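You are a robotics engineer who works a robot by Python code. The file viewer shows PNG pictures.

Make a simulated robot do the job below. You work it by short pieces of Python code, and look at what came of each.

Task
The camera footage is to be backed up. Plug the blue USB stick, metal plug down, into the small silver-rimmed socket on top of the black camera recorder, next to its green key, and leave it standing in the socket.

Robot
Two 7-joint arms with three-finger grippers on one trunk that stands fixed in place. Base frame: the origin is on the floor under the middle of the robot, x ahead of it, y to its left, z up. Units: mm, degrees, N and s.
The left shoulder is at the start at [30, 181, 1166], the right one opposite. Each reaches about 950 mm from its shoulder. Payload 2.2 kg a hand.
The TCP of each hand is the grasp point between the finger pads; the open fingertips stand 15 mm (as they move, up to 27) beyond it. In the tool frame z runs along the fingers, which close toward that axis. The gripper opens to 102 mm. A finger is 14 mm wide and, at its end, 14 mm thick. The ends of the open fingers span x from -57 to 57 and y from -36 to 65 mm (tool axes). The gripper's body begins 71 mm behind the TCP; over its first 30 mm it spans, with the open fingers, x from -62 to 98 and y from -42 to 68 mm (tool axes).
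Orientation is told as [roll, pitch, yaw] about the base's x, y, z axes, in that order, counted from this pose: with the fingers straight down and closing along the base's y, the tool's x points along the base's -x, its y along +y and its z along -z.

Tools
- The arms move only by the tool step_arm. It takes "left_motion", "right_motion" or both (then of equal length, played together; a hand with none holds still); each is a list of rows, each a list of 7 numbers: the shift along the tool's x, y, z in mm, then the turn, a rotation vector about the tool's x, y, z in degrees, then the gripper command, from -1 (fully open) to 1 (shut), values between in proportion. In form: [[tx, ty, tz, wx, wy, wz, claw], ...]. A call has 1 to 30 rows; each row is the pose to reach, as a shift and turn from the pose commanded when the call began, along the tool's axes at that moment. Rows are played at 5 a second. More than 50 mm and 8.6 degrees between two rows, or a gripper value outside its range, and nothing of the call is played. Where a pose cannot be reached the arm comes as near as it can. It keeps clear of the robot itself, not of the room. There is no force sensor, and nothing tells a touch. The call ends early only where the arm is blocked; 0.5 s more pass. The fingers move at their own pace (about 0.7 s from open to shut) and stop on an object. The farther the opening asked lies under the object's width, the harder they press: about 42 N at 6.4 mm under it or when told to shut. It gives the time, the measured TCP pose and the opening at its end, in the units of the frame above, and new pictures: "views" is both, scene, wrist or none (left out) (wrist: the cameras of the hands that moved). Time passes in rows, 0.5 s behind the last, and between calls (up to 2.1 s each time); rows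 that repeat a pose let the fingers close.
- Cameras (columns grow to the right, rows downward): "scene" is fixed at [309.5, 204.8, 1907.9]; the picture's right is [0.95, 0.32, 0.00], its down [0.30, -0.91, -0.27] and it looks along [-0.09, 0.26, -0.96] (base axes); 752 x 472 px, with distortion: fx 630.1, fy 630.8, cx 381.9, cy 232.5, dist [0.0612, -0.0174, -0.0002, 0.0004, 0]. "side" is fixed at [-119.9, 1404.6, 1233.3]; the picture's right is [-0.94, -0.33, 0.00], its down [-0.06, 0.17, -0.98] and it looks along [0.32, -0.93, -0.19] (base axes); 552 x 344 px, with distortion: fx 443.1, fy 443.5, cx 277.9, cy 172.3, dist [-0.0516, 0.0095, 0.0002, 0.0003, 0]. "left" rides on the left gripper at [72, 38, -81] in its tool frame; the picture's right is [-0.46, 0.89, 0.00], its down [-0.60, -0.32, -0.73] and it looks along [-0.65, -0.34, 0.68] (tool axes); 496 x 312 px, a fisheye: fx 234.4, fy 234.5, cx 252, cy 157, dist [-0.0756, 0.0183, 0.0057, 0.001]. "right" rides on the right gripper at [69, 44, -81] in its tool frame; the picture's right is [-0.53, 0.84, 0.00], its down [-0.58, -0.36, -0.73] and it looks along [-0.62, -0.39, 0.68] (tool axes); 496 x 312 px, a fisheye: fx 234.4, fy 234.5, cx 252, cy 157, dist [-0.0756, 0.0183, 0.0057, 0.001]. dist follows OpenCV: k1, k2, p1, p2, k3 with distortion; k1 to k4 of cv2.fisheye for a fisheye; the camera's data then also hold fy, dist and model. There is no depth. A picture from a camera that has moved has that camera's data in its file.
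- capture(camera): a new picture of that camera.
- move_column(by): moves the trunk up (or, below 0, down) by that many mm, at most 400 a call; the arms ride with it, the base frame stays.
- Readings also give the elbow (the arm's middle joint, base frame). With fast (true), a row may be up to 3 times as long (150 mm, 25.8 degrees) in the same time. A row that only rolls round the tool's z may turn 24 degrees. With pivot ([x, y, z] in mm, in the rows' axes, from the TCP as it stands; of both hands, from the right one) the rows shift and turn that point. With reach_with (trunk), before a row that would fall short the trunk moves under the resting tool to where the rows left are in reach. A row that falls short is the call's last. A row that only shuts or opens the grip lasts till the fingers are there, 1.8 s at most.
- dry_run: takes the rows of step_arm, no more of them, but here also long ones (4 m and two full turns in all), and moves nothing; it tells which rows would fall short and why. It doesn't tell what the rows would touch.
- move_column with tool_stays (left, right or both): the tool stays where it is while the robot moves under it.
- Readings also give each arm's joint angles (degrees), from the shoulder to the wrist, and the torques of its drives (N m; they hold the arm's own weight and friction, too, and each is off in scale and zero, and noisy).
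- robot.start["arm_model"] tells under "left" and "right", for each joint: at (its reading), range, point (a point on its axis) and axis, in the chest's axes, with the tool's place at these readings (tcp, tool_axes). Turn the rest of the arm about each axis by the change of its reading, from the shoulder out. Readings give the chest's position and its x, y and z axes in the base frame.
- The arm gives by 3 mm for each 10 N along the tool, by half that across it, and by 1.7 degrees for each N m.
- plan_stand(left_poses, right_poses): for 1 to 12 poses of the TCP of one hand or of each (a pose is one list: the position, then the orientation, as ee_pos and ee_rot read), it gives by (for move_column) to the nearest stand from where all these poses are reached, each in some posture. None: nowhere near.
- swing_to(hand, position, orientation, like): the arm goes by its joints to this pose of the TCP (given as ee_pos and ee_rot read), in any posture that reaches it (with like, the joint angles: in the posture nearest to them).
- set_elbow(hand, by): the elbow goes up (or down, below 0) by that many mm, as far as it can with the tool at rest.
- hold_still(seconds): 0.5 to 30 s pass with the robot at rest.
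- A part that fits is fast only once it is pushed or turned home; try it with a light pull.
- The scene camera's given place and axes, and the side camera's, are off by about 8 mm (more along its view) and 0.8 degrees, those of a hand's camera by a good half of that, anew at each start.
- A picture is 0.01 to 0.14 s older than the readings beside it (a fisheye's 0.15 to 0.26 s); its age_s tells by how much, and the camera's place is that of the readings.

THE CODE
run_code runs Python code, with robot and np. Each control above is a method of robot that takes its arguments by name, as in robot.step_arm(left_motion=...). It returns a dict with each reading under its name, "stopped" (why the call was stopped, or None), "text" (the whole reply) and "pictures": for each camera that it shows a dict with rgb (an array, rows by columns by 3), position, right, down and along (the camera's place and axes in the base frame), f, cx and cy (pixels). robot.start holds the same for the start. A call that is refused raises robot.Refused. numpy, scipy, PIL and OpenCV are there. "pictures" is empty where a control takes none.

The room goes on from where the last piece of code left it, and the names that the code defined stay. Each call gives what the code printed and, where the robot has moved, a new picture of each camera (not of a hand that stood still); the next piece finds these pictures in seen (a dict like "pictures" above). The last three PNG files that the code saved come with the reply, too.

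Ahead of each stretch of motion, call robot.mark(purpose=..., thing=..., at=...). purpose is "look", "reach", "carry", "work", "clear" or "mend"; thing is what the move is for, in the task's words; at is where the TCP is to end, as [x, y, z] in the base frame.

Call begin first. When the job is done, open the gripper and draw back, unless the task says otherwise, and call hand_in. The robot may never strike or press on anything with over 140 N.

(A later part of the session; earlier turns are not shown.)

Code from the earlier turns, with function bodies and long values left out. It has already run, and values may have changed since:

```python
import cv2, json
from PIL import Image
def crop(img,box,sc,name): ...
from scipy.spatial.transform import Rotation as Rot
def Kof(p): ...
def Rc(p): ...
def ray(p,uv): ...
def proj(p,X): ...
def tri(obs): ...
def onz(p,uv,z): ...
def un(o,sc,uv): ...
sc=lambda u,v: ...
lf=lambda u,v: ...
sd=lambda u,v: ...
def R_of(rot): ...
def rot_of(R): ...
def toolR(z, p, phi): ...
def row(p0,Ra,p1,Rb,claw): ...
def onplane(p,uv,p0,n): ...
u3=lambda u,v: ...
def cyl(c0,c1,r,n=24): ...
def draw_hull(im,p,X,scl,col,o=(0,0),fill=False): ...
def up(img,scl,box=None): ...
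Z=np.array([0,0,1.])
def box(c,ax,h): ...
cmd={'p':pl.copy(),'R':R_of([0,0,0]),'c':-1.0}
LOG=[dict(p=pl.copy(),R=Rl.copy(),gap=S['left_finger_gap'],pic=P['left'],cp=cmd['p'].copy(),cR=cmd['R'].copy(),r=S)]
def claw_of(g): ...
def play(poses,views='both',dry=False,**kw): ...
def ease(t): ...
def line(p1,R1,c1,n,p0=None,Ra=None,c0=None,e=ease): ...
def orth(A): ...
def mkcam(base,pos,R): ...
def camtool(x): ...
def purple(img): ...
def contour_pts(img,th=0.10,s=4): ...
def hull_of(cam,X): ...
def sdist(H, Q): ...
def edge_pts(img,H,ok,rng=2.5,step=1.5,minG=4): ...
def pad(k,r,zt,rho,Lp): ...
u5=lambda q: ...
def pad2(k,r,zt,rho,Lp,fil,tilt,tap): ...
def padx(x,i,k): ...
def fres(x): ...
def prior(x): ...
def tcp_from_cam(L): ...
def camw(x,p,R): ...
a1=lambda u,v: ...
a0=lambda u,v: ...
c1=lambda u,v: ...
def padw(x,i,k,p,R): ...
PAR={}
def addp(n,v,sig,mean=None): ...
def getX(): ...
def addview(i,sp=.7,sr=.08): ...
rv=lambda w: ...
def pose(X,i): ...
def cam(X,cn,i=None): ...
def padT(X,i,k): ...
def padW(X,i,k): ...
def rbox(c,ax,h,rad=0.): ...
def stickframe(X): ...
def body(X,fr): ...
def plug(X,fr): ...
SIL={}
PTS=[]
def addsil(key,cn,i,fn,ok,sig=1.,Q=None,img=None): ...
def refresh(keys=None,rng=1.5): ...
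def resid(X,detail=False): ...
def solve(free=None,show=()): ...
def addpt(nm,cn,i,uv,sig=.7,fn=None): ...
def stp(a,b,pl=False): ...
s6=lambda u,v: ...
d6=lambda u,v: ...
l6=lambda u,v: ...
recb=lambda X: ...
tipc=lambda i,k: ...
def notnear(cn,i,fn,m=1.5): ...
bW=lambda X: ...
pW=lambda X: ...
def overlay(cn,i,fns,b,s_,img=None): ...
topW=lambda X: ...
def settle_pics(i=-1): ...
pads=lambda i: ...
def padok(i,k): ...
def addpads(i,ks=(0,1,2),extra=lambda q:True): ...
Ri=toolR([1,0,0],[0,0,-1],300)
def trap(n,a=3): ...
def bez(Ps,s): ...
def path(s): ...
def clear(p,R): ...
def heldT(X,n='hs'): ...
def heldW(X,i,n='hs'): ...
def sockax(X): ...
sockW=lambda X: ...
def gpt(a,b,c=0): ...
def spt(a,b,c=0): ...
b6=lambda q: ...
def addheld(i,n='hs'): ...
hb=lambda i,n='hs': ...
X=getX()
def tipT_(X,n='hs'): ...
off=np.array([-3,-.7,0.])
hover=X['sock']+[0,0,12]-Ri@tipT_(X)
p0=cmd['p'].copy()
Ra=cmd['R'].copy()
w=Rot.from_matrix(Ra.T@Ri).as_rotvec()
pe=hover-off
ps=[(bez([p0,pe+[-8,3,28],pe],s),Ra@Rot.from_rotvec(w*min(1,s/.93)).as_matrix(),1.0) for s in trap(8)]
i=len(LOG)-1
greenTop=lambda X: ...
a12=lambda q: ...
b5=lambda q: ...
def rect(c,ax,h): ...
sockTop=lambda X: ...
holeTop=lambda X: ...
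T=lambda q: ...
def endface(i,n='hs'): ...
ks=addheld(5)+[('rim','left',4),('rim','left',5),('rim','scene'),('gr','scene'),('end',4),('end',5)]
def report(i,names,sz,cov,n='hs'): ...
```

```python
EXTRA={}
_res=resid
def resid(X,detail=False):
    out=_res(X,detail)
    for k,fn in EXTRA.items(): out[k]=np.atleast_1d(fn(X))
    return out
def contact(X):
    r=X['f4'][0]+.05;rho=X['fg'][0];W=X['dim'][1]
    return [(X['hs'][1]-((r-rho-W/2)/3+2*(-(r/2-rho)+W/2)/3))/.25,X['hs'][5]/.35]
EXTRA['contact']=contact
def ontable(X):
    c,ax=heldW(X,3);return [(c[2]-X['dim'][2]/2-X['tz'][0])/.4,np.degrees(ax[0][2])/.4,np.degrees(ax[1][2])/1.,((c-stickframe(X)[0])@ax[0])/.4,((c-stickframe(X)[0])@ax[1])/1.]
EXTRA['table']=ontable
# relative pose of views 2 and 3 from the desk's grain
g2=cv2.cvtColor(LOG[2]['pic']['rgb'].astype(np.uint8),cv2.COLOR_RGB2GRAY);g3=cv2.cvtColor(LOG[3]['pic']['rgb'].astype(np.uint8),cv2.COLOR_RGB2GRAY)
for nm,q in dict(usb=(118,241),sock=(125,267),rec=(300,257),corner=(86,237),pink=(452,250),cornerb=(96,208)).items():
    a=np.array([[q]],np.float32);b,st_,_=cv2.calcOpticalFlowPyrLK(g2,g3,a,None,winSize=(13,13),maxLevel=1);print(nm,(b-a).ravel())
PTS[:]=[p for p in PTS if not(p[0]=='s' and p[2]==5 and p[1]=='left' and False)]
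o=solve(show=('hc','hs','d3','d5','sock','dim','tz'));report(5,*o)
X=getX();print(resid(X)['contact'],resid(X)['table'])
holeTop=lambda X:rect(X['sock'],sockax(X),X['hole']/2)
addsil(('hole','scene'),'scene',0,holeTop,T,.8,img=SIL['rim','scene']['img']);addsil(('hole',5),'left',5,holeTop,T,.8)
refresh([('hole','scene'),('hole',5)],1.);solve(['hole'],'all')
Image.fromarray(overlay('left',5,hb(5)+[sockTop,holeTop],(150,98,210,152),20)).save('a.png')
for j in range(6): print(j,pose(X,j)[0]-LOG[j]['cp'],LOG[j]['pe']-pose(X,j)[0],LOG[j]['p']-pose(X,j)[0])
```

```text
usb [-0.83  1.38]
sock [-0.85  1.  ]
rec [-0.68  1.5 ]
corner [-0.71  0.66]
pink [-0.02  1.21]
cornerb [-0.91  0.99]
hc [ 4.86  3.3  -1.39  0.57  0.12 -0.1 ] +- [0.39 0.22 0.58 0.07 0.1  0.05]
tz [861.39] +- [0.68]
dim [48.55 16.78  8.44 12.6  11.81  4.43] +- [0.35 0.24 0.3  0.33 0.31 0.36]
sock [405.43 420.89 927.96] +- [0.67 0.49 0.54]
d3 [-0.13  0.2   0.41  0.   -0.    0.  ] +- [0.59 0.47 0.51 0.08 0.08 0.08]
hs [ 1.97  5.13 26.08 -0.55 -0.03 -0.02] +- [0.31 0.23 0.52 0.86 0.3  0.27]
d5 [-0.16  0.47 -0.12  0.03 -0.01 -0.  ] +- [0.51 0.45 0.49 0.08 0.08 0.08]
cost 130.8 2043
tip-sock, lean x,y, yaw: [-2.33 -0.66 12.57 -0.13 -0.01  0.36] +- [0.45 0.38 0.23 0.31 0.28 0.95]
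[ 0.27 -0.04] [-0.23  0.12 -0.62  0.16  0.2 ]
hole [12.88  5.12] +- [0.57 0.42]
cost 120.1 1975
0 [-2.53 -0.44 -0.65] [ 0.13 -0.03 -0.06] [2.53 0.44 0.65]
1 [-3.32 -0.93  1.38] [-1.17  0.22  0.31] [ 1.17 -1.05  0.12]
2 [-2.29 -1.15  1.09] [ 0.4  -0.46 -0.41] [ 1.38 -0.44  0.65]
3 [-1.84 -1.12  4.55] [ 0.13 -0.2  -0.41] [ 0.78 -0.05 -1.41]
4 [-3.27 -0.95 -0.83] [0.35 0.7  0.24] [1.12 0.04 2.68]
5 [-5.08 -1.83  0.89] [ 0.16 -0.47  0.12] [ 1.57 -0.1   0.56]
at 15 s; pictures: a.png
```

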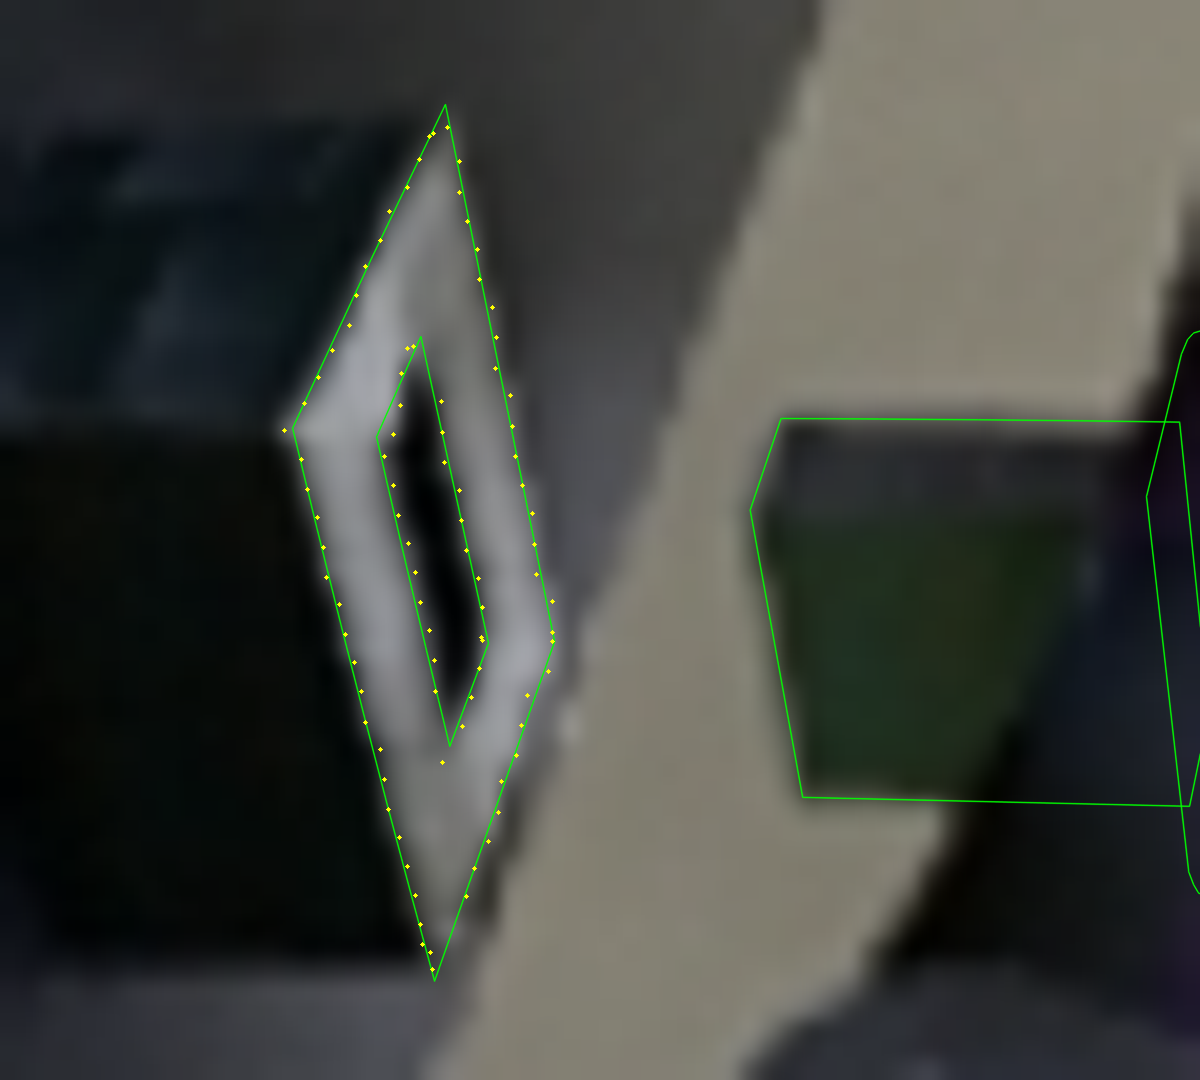

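```python
def goto(d,fr=((1,.45),(1,.85),(1,1),(1,1)),R=None,c=1.0):
    p0=cmd['p'].copy();d=np.array(d,float);R=cmd['R'] if R is None else R
    return play([(p0+d*np.array([a,a,b]),R,c) for a,b in fr])
robot.mark(purpose='carry',thing='blue USB stick',at=[379.4,426.1,970.0])
r=goto([2.33,.66,-9.6])
def newview():
    settle_pics();i=len(LOG)-1;addview(i);addp('f%d'%i,PAR['f4'][0],[1,1]);print(i,LOG[i]['pe'],LOG[i]['pe']-LOG[i]['cp']);return i
i=newview()
Image.fromarray(overlay('left',i,hb(i)+[sockTop,holeTop],(155,98,215,152),20)).save('a.png')
Image.fromarray(up(LOG[i]['pic']['rgb'],5,(50,0,290,260))).save('b.png')
Image.fromarray(overlay('scene',i,[endface(i),sockTop],(473,275,508,315),20)).save('c.png')
```

```text
stopped None | pos [382.1 425.2 969.8] err [-2.44 -2.79  0.85] roterr [-0.3   0.09 -0.25] gap 24.2
 joints [67.7, 6.2, 58.8, 102.3, -68.4, -85.3, -68.2] tq [-2.26, -14.72, -14.03, -1.25, -0.12, -1.33, 0.06] elbow [108.9, 437.3, 1316.0] chest [3.0, 1.8, 1164.6]
6 [379.8  426.65 969.16] [-4.74 -1.34  0.22]
at 16 s; pictures: scene, left, side, a.png, b.png, c.png
```

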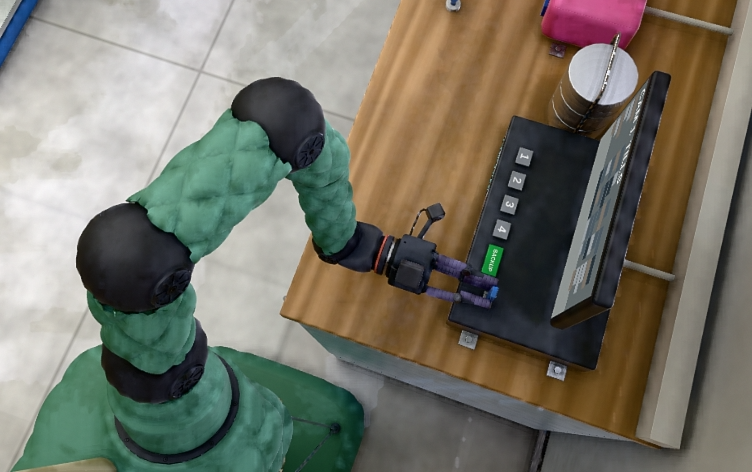

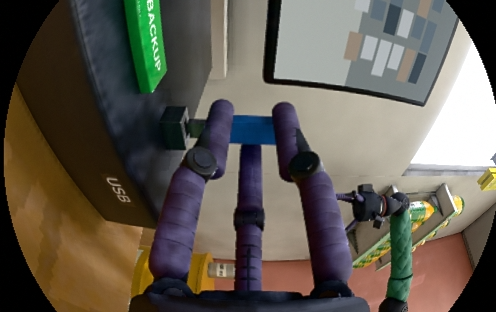

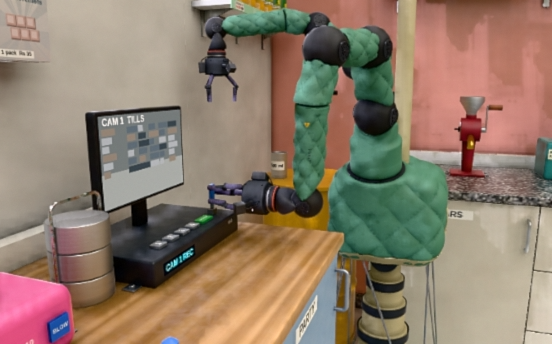

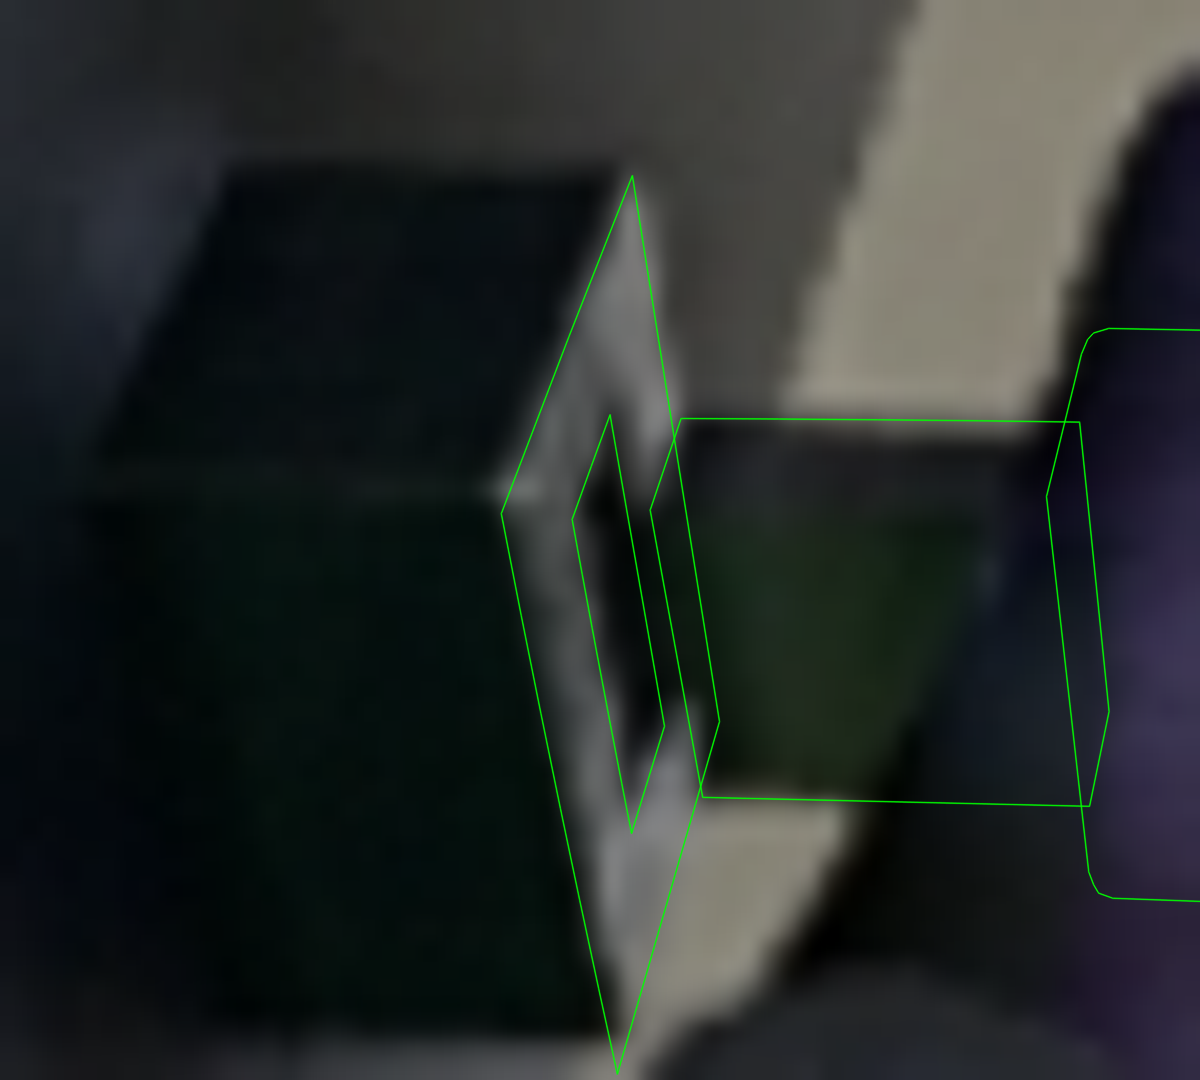

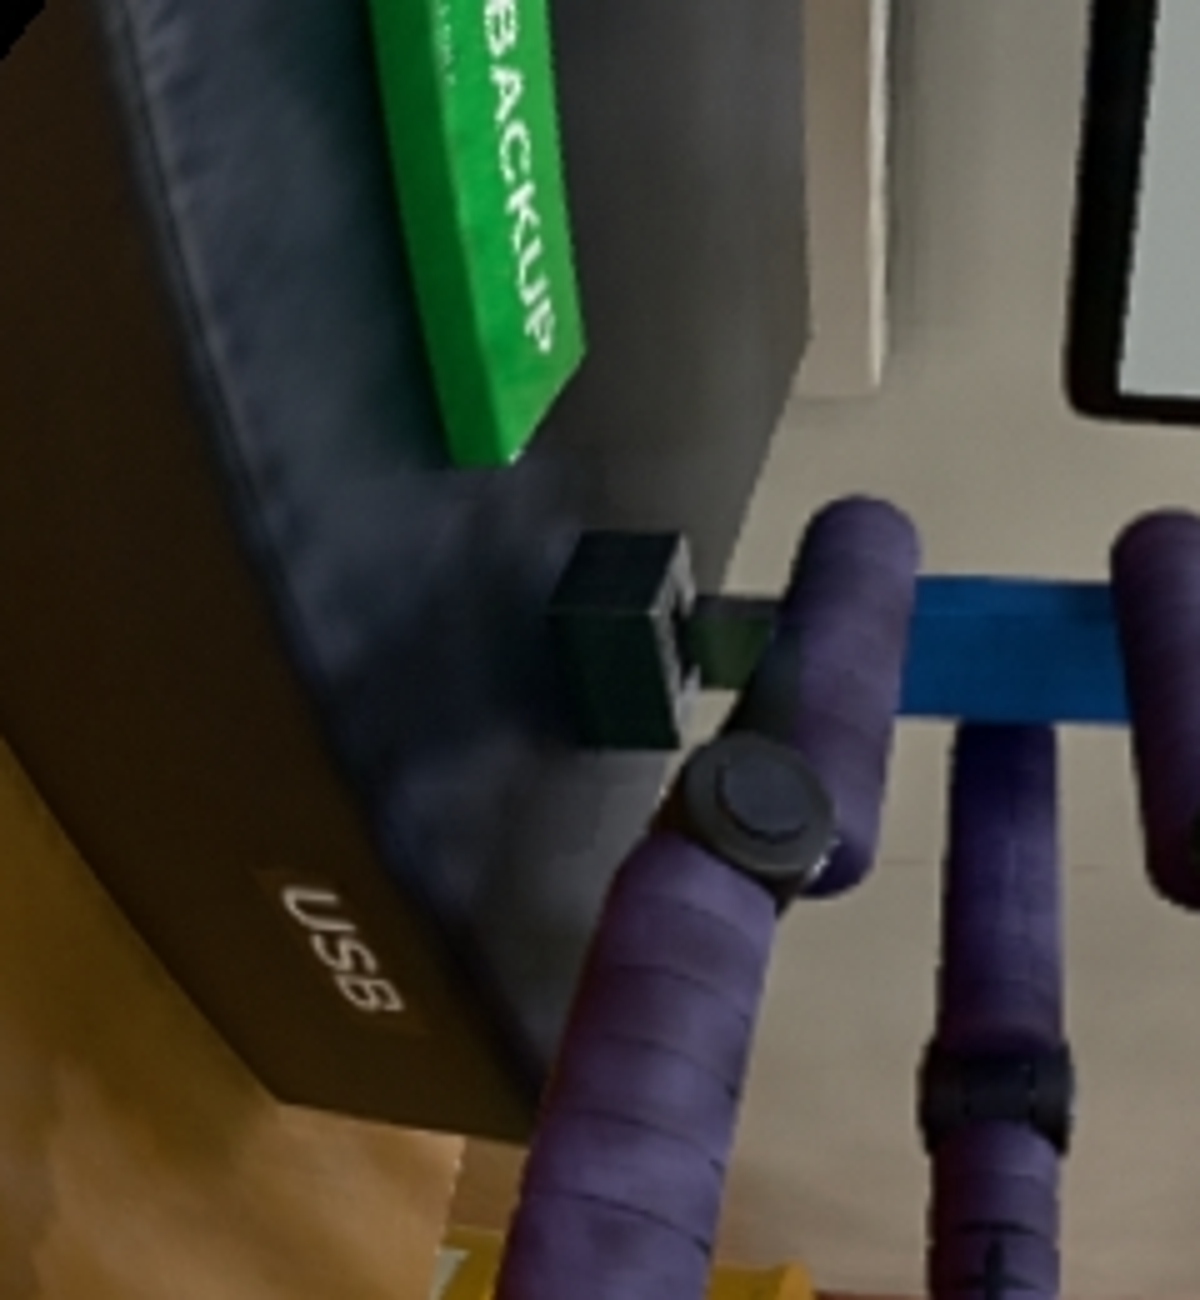

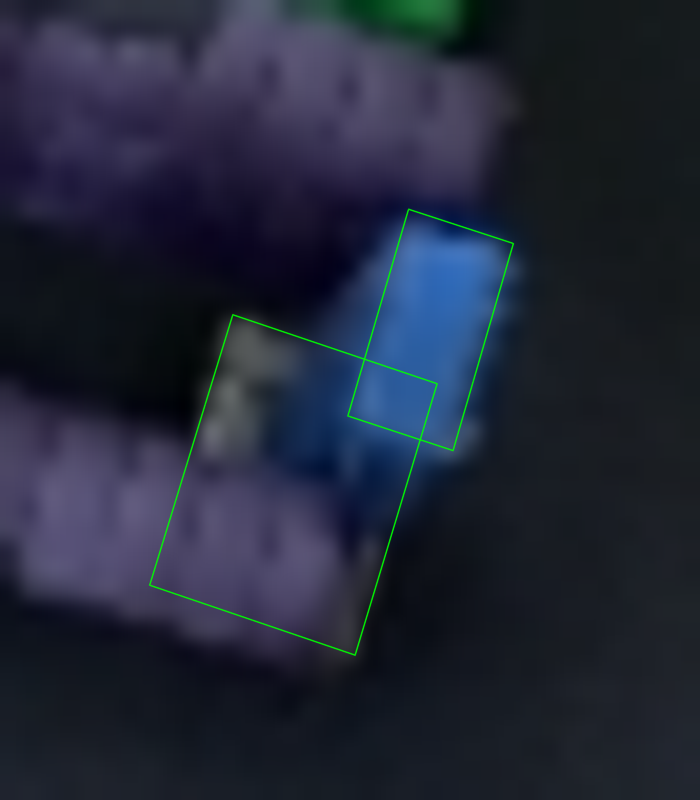

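```python
a20=lambda q:un((155,98),20,q)
for ab,q in(((1,-1),(505,490)),((1,1),(632,165)),((-1,-1),(628,1045))): addpt('s','left',6,a20(q),.7,spt(*ab))
for ab,q in(((-1,-1),(513,463)),((-1,1),(585,352)),((-1,-1,1),(455,467))): addpt('g','left',6,b5(q),.9,gpt(*ab))
addpt('recb','left',6,b5((278,1100)),1.5,recb)
solve(['d6'],'all')
greenW=lambda X:rbox(X['green']-Z*X['gk'][2]/2,sockax(X),X['gk']/2)
sockW=lambda X:rbox(X['sock']-Z*X['sk'][2]/2,sockax(X),X['sk'][:3]/2)
inimg=lambda q:q[1]>4
ks=[]
for j in(4,5,6): addsil(('grW',j),'left',j,greenW,inimg,1.2);ks.append(('grW',j))
def vedges(j):
    X=getX();c=cam(X,'left',j);a=proj(c,[spt(1,1)(X),spt(1,1,1)(X),spt(-1,-1)(X),spt(-1,-1,1)(X)])
    return lambda q:(abs(q[1]-a[0][1])<2 and a[1][0]+2<q[0]<a[0][0]-1.5) or (abs(q[1]-a[2][1])<2 and a[3][0]+3<q[0]<a[2][0]-1.5)
for j in(5,6): addsil(('skW',j),'left',j,sockW,vedges(j),.8);ks.append(('skW',j))
Hp=hull_of(cam(getX(),'tool'),plug(getX(),heldT(getX())))
addsil(('rim','left',6),'left',6,sockTop,lambda q:sdist(Hp,q[None])[0]>1.5,.8);ks.append(('rim','left',6))
addsil(('end',6),'scene',6,endface(6),T,.8);ks.append(('end',6))
for it in range(2):
    refresh(ks,1.3);o=solve(show=('hc','hs','d5','d6','sock','sk','gk','dim','hole') if it else ());report(5,*o);g6=report(6,*o)
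X=getX();print(pose(X,6)[0]-pose(X,5)[0])
Image.fromarray(overlay('left',6,hb(6)+[sockTop,holeTop,sockW],(155,98,215,152),20)).save('a.png')
Image.fromarray(np.hstack([overlay('left',j,[sockW,greenW],(100,0,200,160),6) for j in(4,5,6)])).save('b.png')
Image.fromarray(overlay('scene',6,[endface(6),sockTop],(473,275,508,315),20)).save('c.png')
```

```text
d6 [-0.24 -0.61 -0.06  0.01 -0.    0.  ] +- [0.49 0.37 0.27 0.08 0.08 0.08]
cost 122.6 1993
cost 152.1 2490
tip-sock, lean x,y, yaw: [-2.3  -0.6  12.58 -0.16  0.02  0.36] +- [0.42 0.35 0.22 0.31 0.27 0.9 ]
tip-sock, lean x,y, yaw: [ 0.38 -0.35  2.08 -0.14 -0.13  0.45] +- [0.42 0.35 0.2  0.31 0.27 0.9 ]
hc [ 5.07  3.43 -1.65  0.57  0.12 -0.09] +- [0.37 0.21 0.56 0.07 0.09 0.05]
dim [48.65 16.79  8.5  12.59 11.84  4.45] +- [0.35 0.21 0.26 0.33 0.31 0.36]
sock [405.45 421.04 928.03] +- [0.63 0.44 0.45]
hs [ 2.07  5.22 26.22 -0.56 -0.08  0.02] +- [0.31 0.23 0.5  0.84 0.3  0.27]
sk [22.7  16.37 13.51  0.2 ] +- [0.2  0.21 0.37 0.26]
gk [49.33 22.88  5.88] +- [0.32 0.29 0.16]
d5 [-0.21  0.72  0.09  0.04 -0.02  0.01] +- [0.43 0.4  0.4  0.07 0.08 0.07]
hole [12.92  5.12] +- [0.57 0.42]
d6 [ 0.01 -0.65 -0.07  0.1  -0.   -0.05] +- [0.44 0.4  0.4  0.07 0.08 0.08]
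cost 157.3 2570
tip-sock, lean x,y, yaw: [-2.29 -0.61 12.59 -0.18  0.04  0.08] +- [0.42 0.35 0.22 0.31 0.27 0.88]
tip-sock, lean x,y, yaw: [ 0.45 -0.4   2.06 -0.16 -0.08  0.16] +- [0.42 0.35 0.2  0.31 0.27 0.88]
[  2.72   0.25 -10.56]
at 16 s; pictures: a.png, b.png, c.png
```

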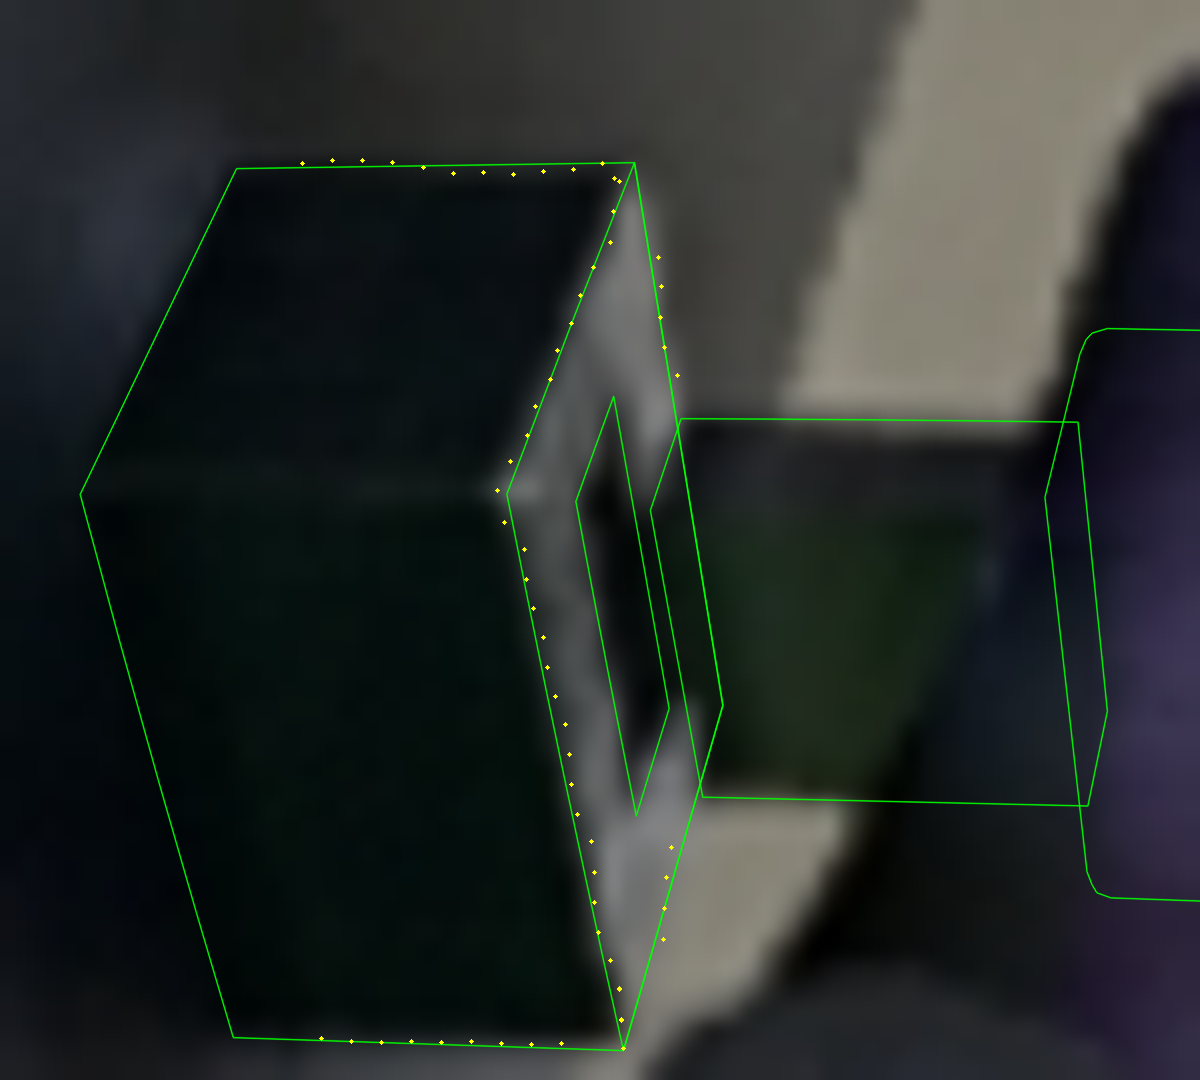

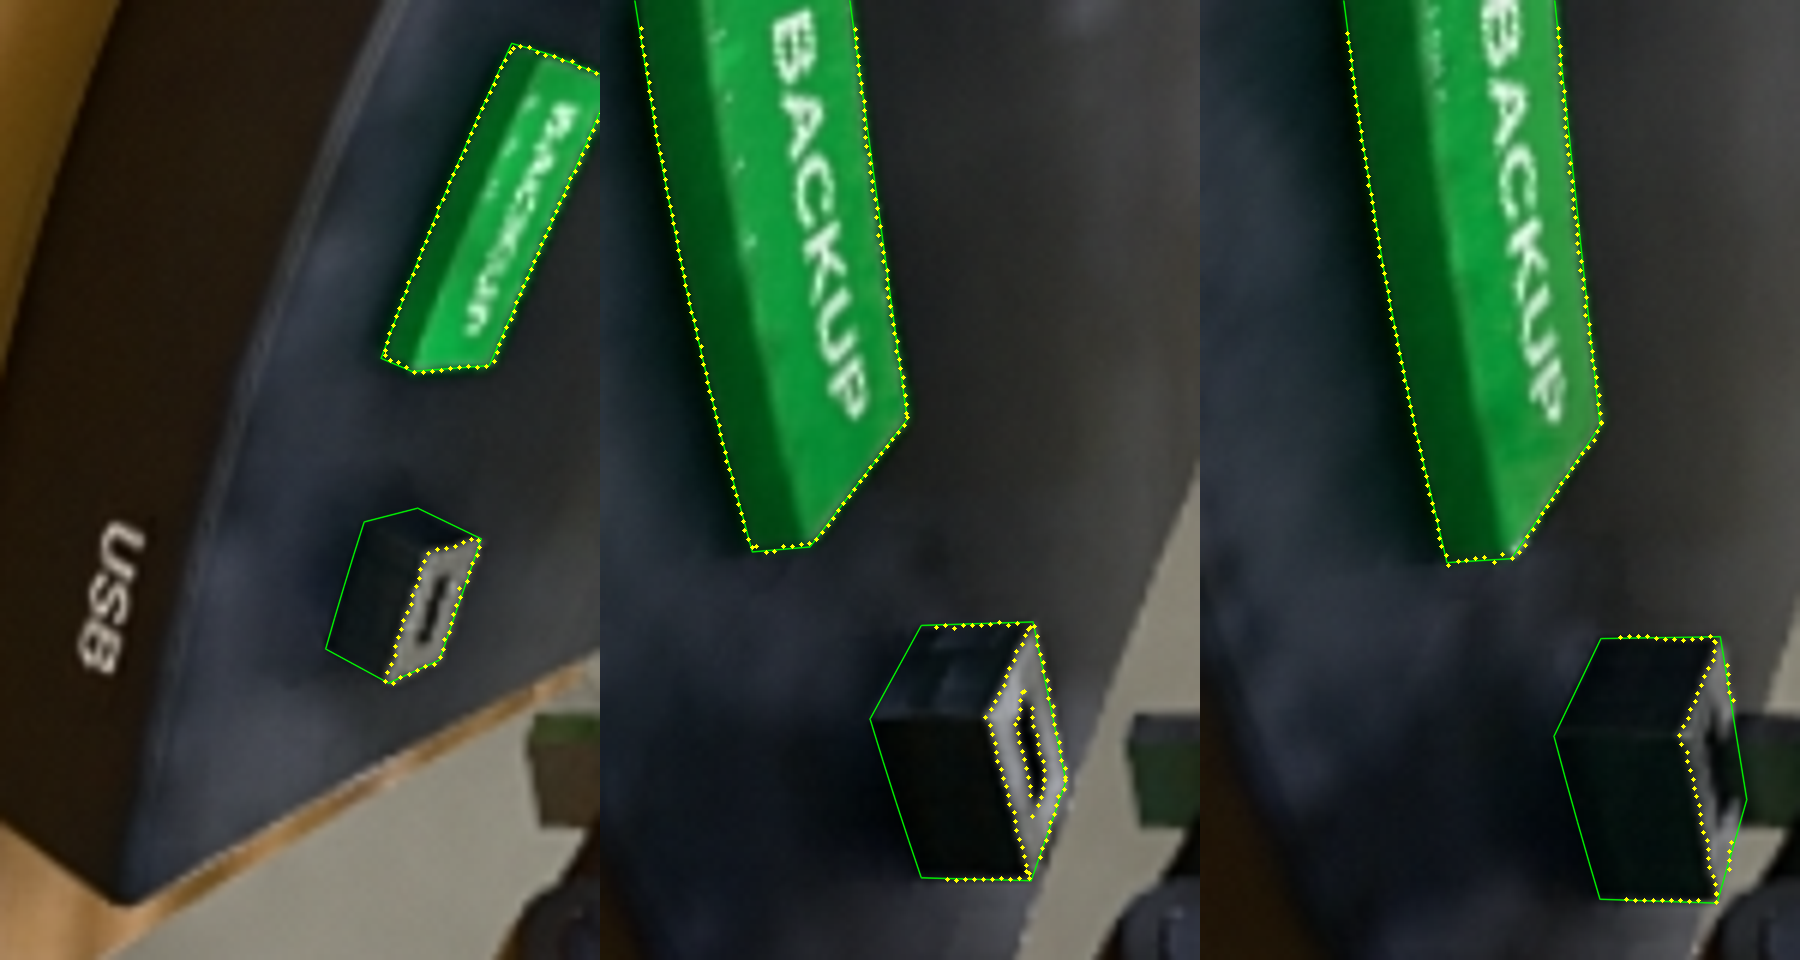

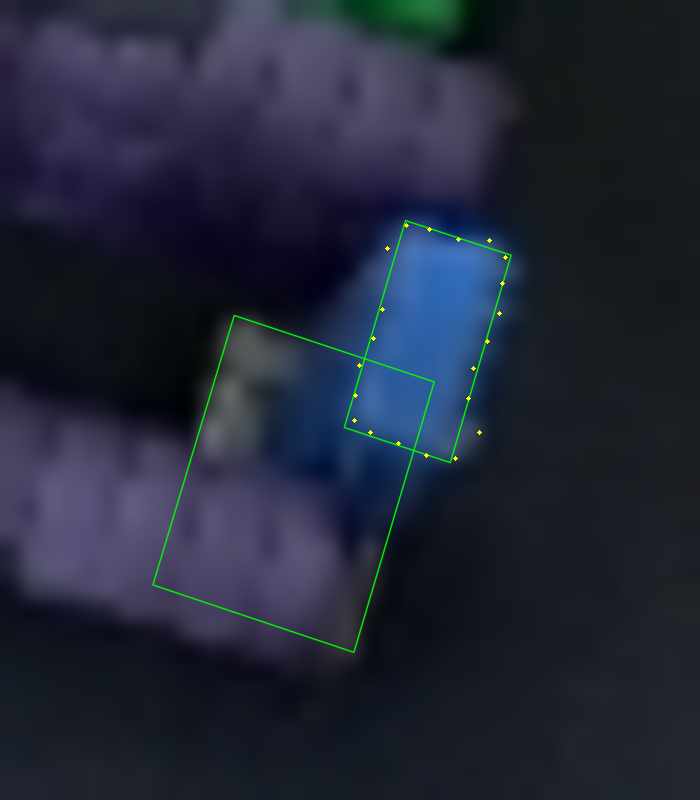

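```python
robot.mark(purpose='work',thing='blue USB stick into the socket',at=[379.4,426.4,957.0])
r=goto([-.4,.38,-5.0],fr=((1,.15),(1,.45),(1,.8),(1,1),(1,1)))
i=newview()
def track(i,n='hs',free=()):
    # re-find the recorder in the hand picture, starting from the commanded change
    PAR['d%d'%i][0][:3]=pose(getX(),i-1)[0]+(LOG[i]['pe']-LOG[i-1]['pe'])*.5+(LOG[i]['p']-LOG[i-1]['p'])*.5-LOG[i]['pe']
    addsil(('grW',i),'left',i,greenW,inimg,1.2)
    for rng in(4,2.5,1.3): refresh([('grW',i)],rng);solve(['d%d'%i])
    addsil(('skW',i),'left',i,sockW,vedges(i),.8);refresh([('skW',i),('grW',i)],1.5);solve(['d%d'%i])
    X=getX();c,ax=heldW(X,i,n);print('TCP',pose(X,i)[0],'vs cmd',pose(X,i)[0]-LOG[i]['cp'],'tip-sock',c+ax[0]*(X['dim'][0]/2+X['dim'][3])-X['sock'])
track(i)
Image.fromarray(overlay('left',i,hb(i)+[sockTop,holeTop,sockW],(160,98,220,152),20)).save('a.png')
Image.fromarray(overlay('left',i,hb(i)+[sockW,greenW],(120,0,320,200),6)).save('b.png')
```

```text
stopped None | pos [381.9 426.5 968.3] err [-2.24 -1.87  4.35] roterr [-0.1  -0.35 -0.2 ] gap 24.2
 joints [67.8, 7.1, 58.9, 101.4, -68.6, -85.8, -68.3] tq [-1.81, -11.82, -10.42, -0.74, 0.16, 0.16, 0.02] elbow [107.0, 441.5, 1314.2] chest [2.3, 1.2, 1164.7]
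7 [379.8  427.57 967.99] [-4.34 -0.8   4.04]
cost 146.1 2580
cost 142.8 2589
cost 142.8 2588
cost 144.3 2610
TCP [379.43 427.58 967.37] vs cmd [-4.71 -0.79  3.43] tip-sock [0.36 1.22 0.52]
at 17 s; pictures: scene, side, a.png, b.png
```

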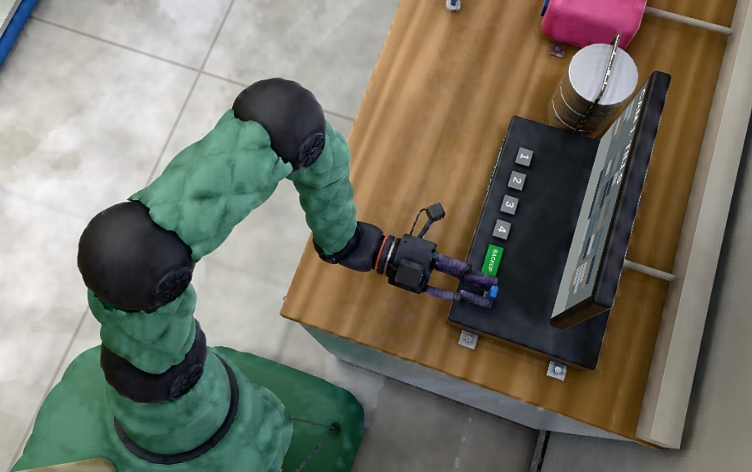

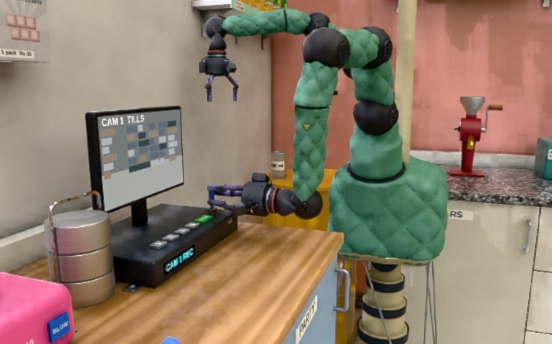

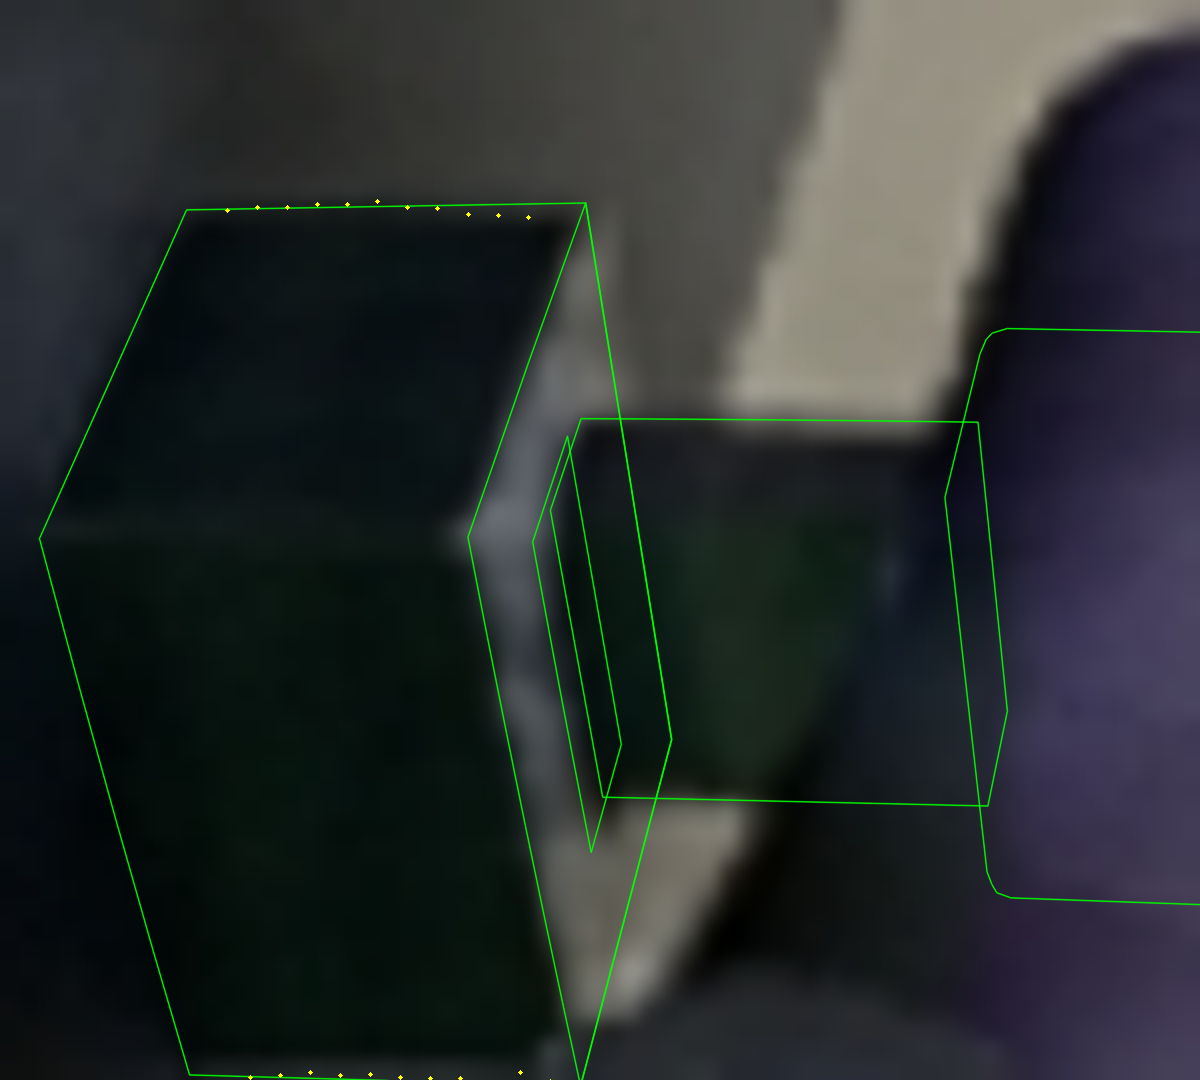

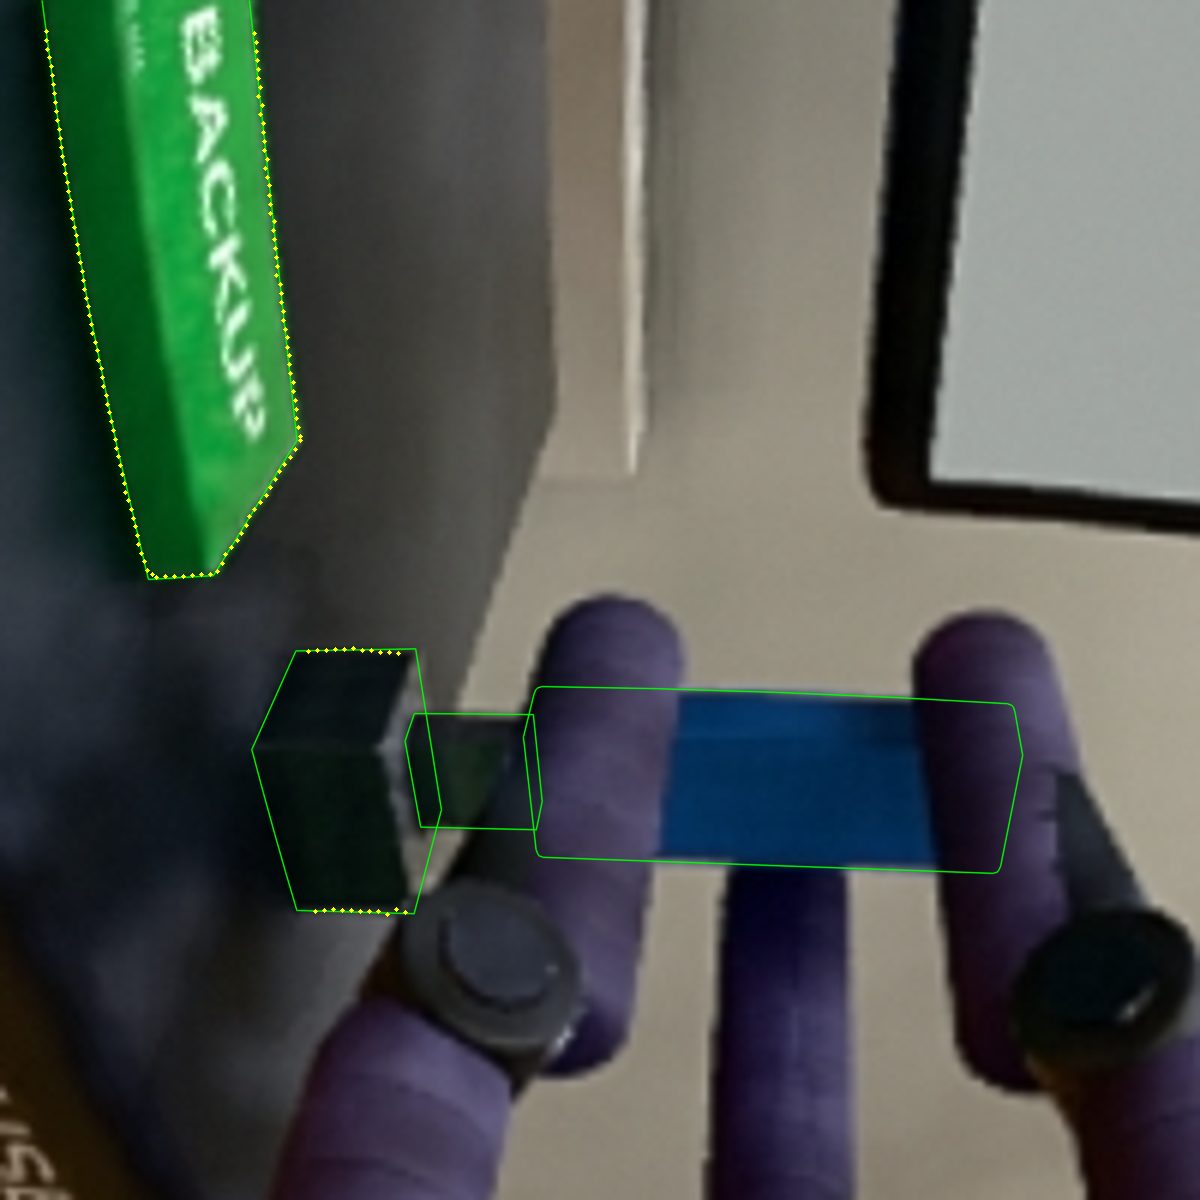

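```python
robot.mark(purpose='work',thing='blue USB stick into the socket',at=[379.2,426.4,964.0])
p0=cmd['p'].copy()
r=play([(p0+np.array(d),cmd['R'],1.0) for d in([0,-.2,2.0],[-.15,-.7,2.0],[-.3,-1.2,2.0],[-.3,-1.2,1.2],[-.3,-1.2,0.3],[-.3,-1.2,0.3])])
i=newview();track(i)
Image.fromarray(overlay('left',i,hb(i)+[sockTop,holeTop,sockW],(160,100,220,156),20)).save('a.png')
Image.fromarray(overlay('left',i,hb(i)+[sockW,greenW],(120,0,320,200),6)).save('b.png')
```

```text
stopped None | pos [381.7 426.7 968.3] err [-2.14 -0.47  4.05] roterr [-0.1  -0.43 -0.15] gap 24.2
 joints [67.9, 7.1, 58.9, 101.4, -68.8, -85.9, -68.3] tq [-0.7, -12.31, -11.1, -0.46, 0.28, 0.08, 0.04] elbow [109.9, 442.7, 1312.2] chest [2.8, 1.3, 1164.6]
8 [379.67 427.74 967.92] [-4.18  0.57  3.67]
cost 146.5 2743
cost 146.7 2745
cost 146.7 2745
cost 148.3 2766
TCP [379.36 427.77 967.32] vs cmd [-4.48  0.6   3.07] tip-sock [0.34 1.4  0.5 ]
at 18 s; pictures: scene, side, a.png, b.png
```

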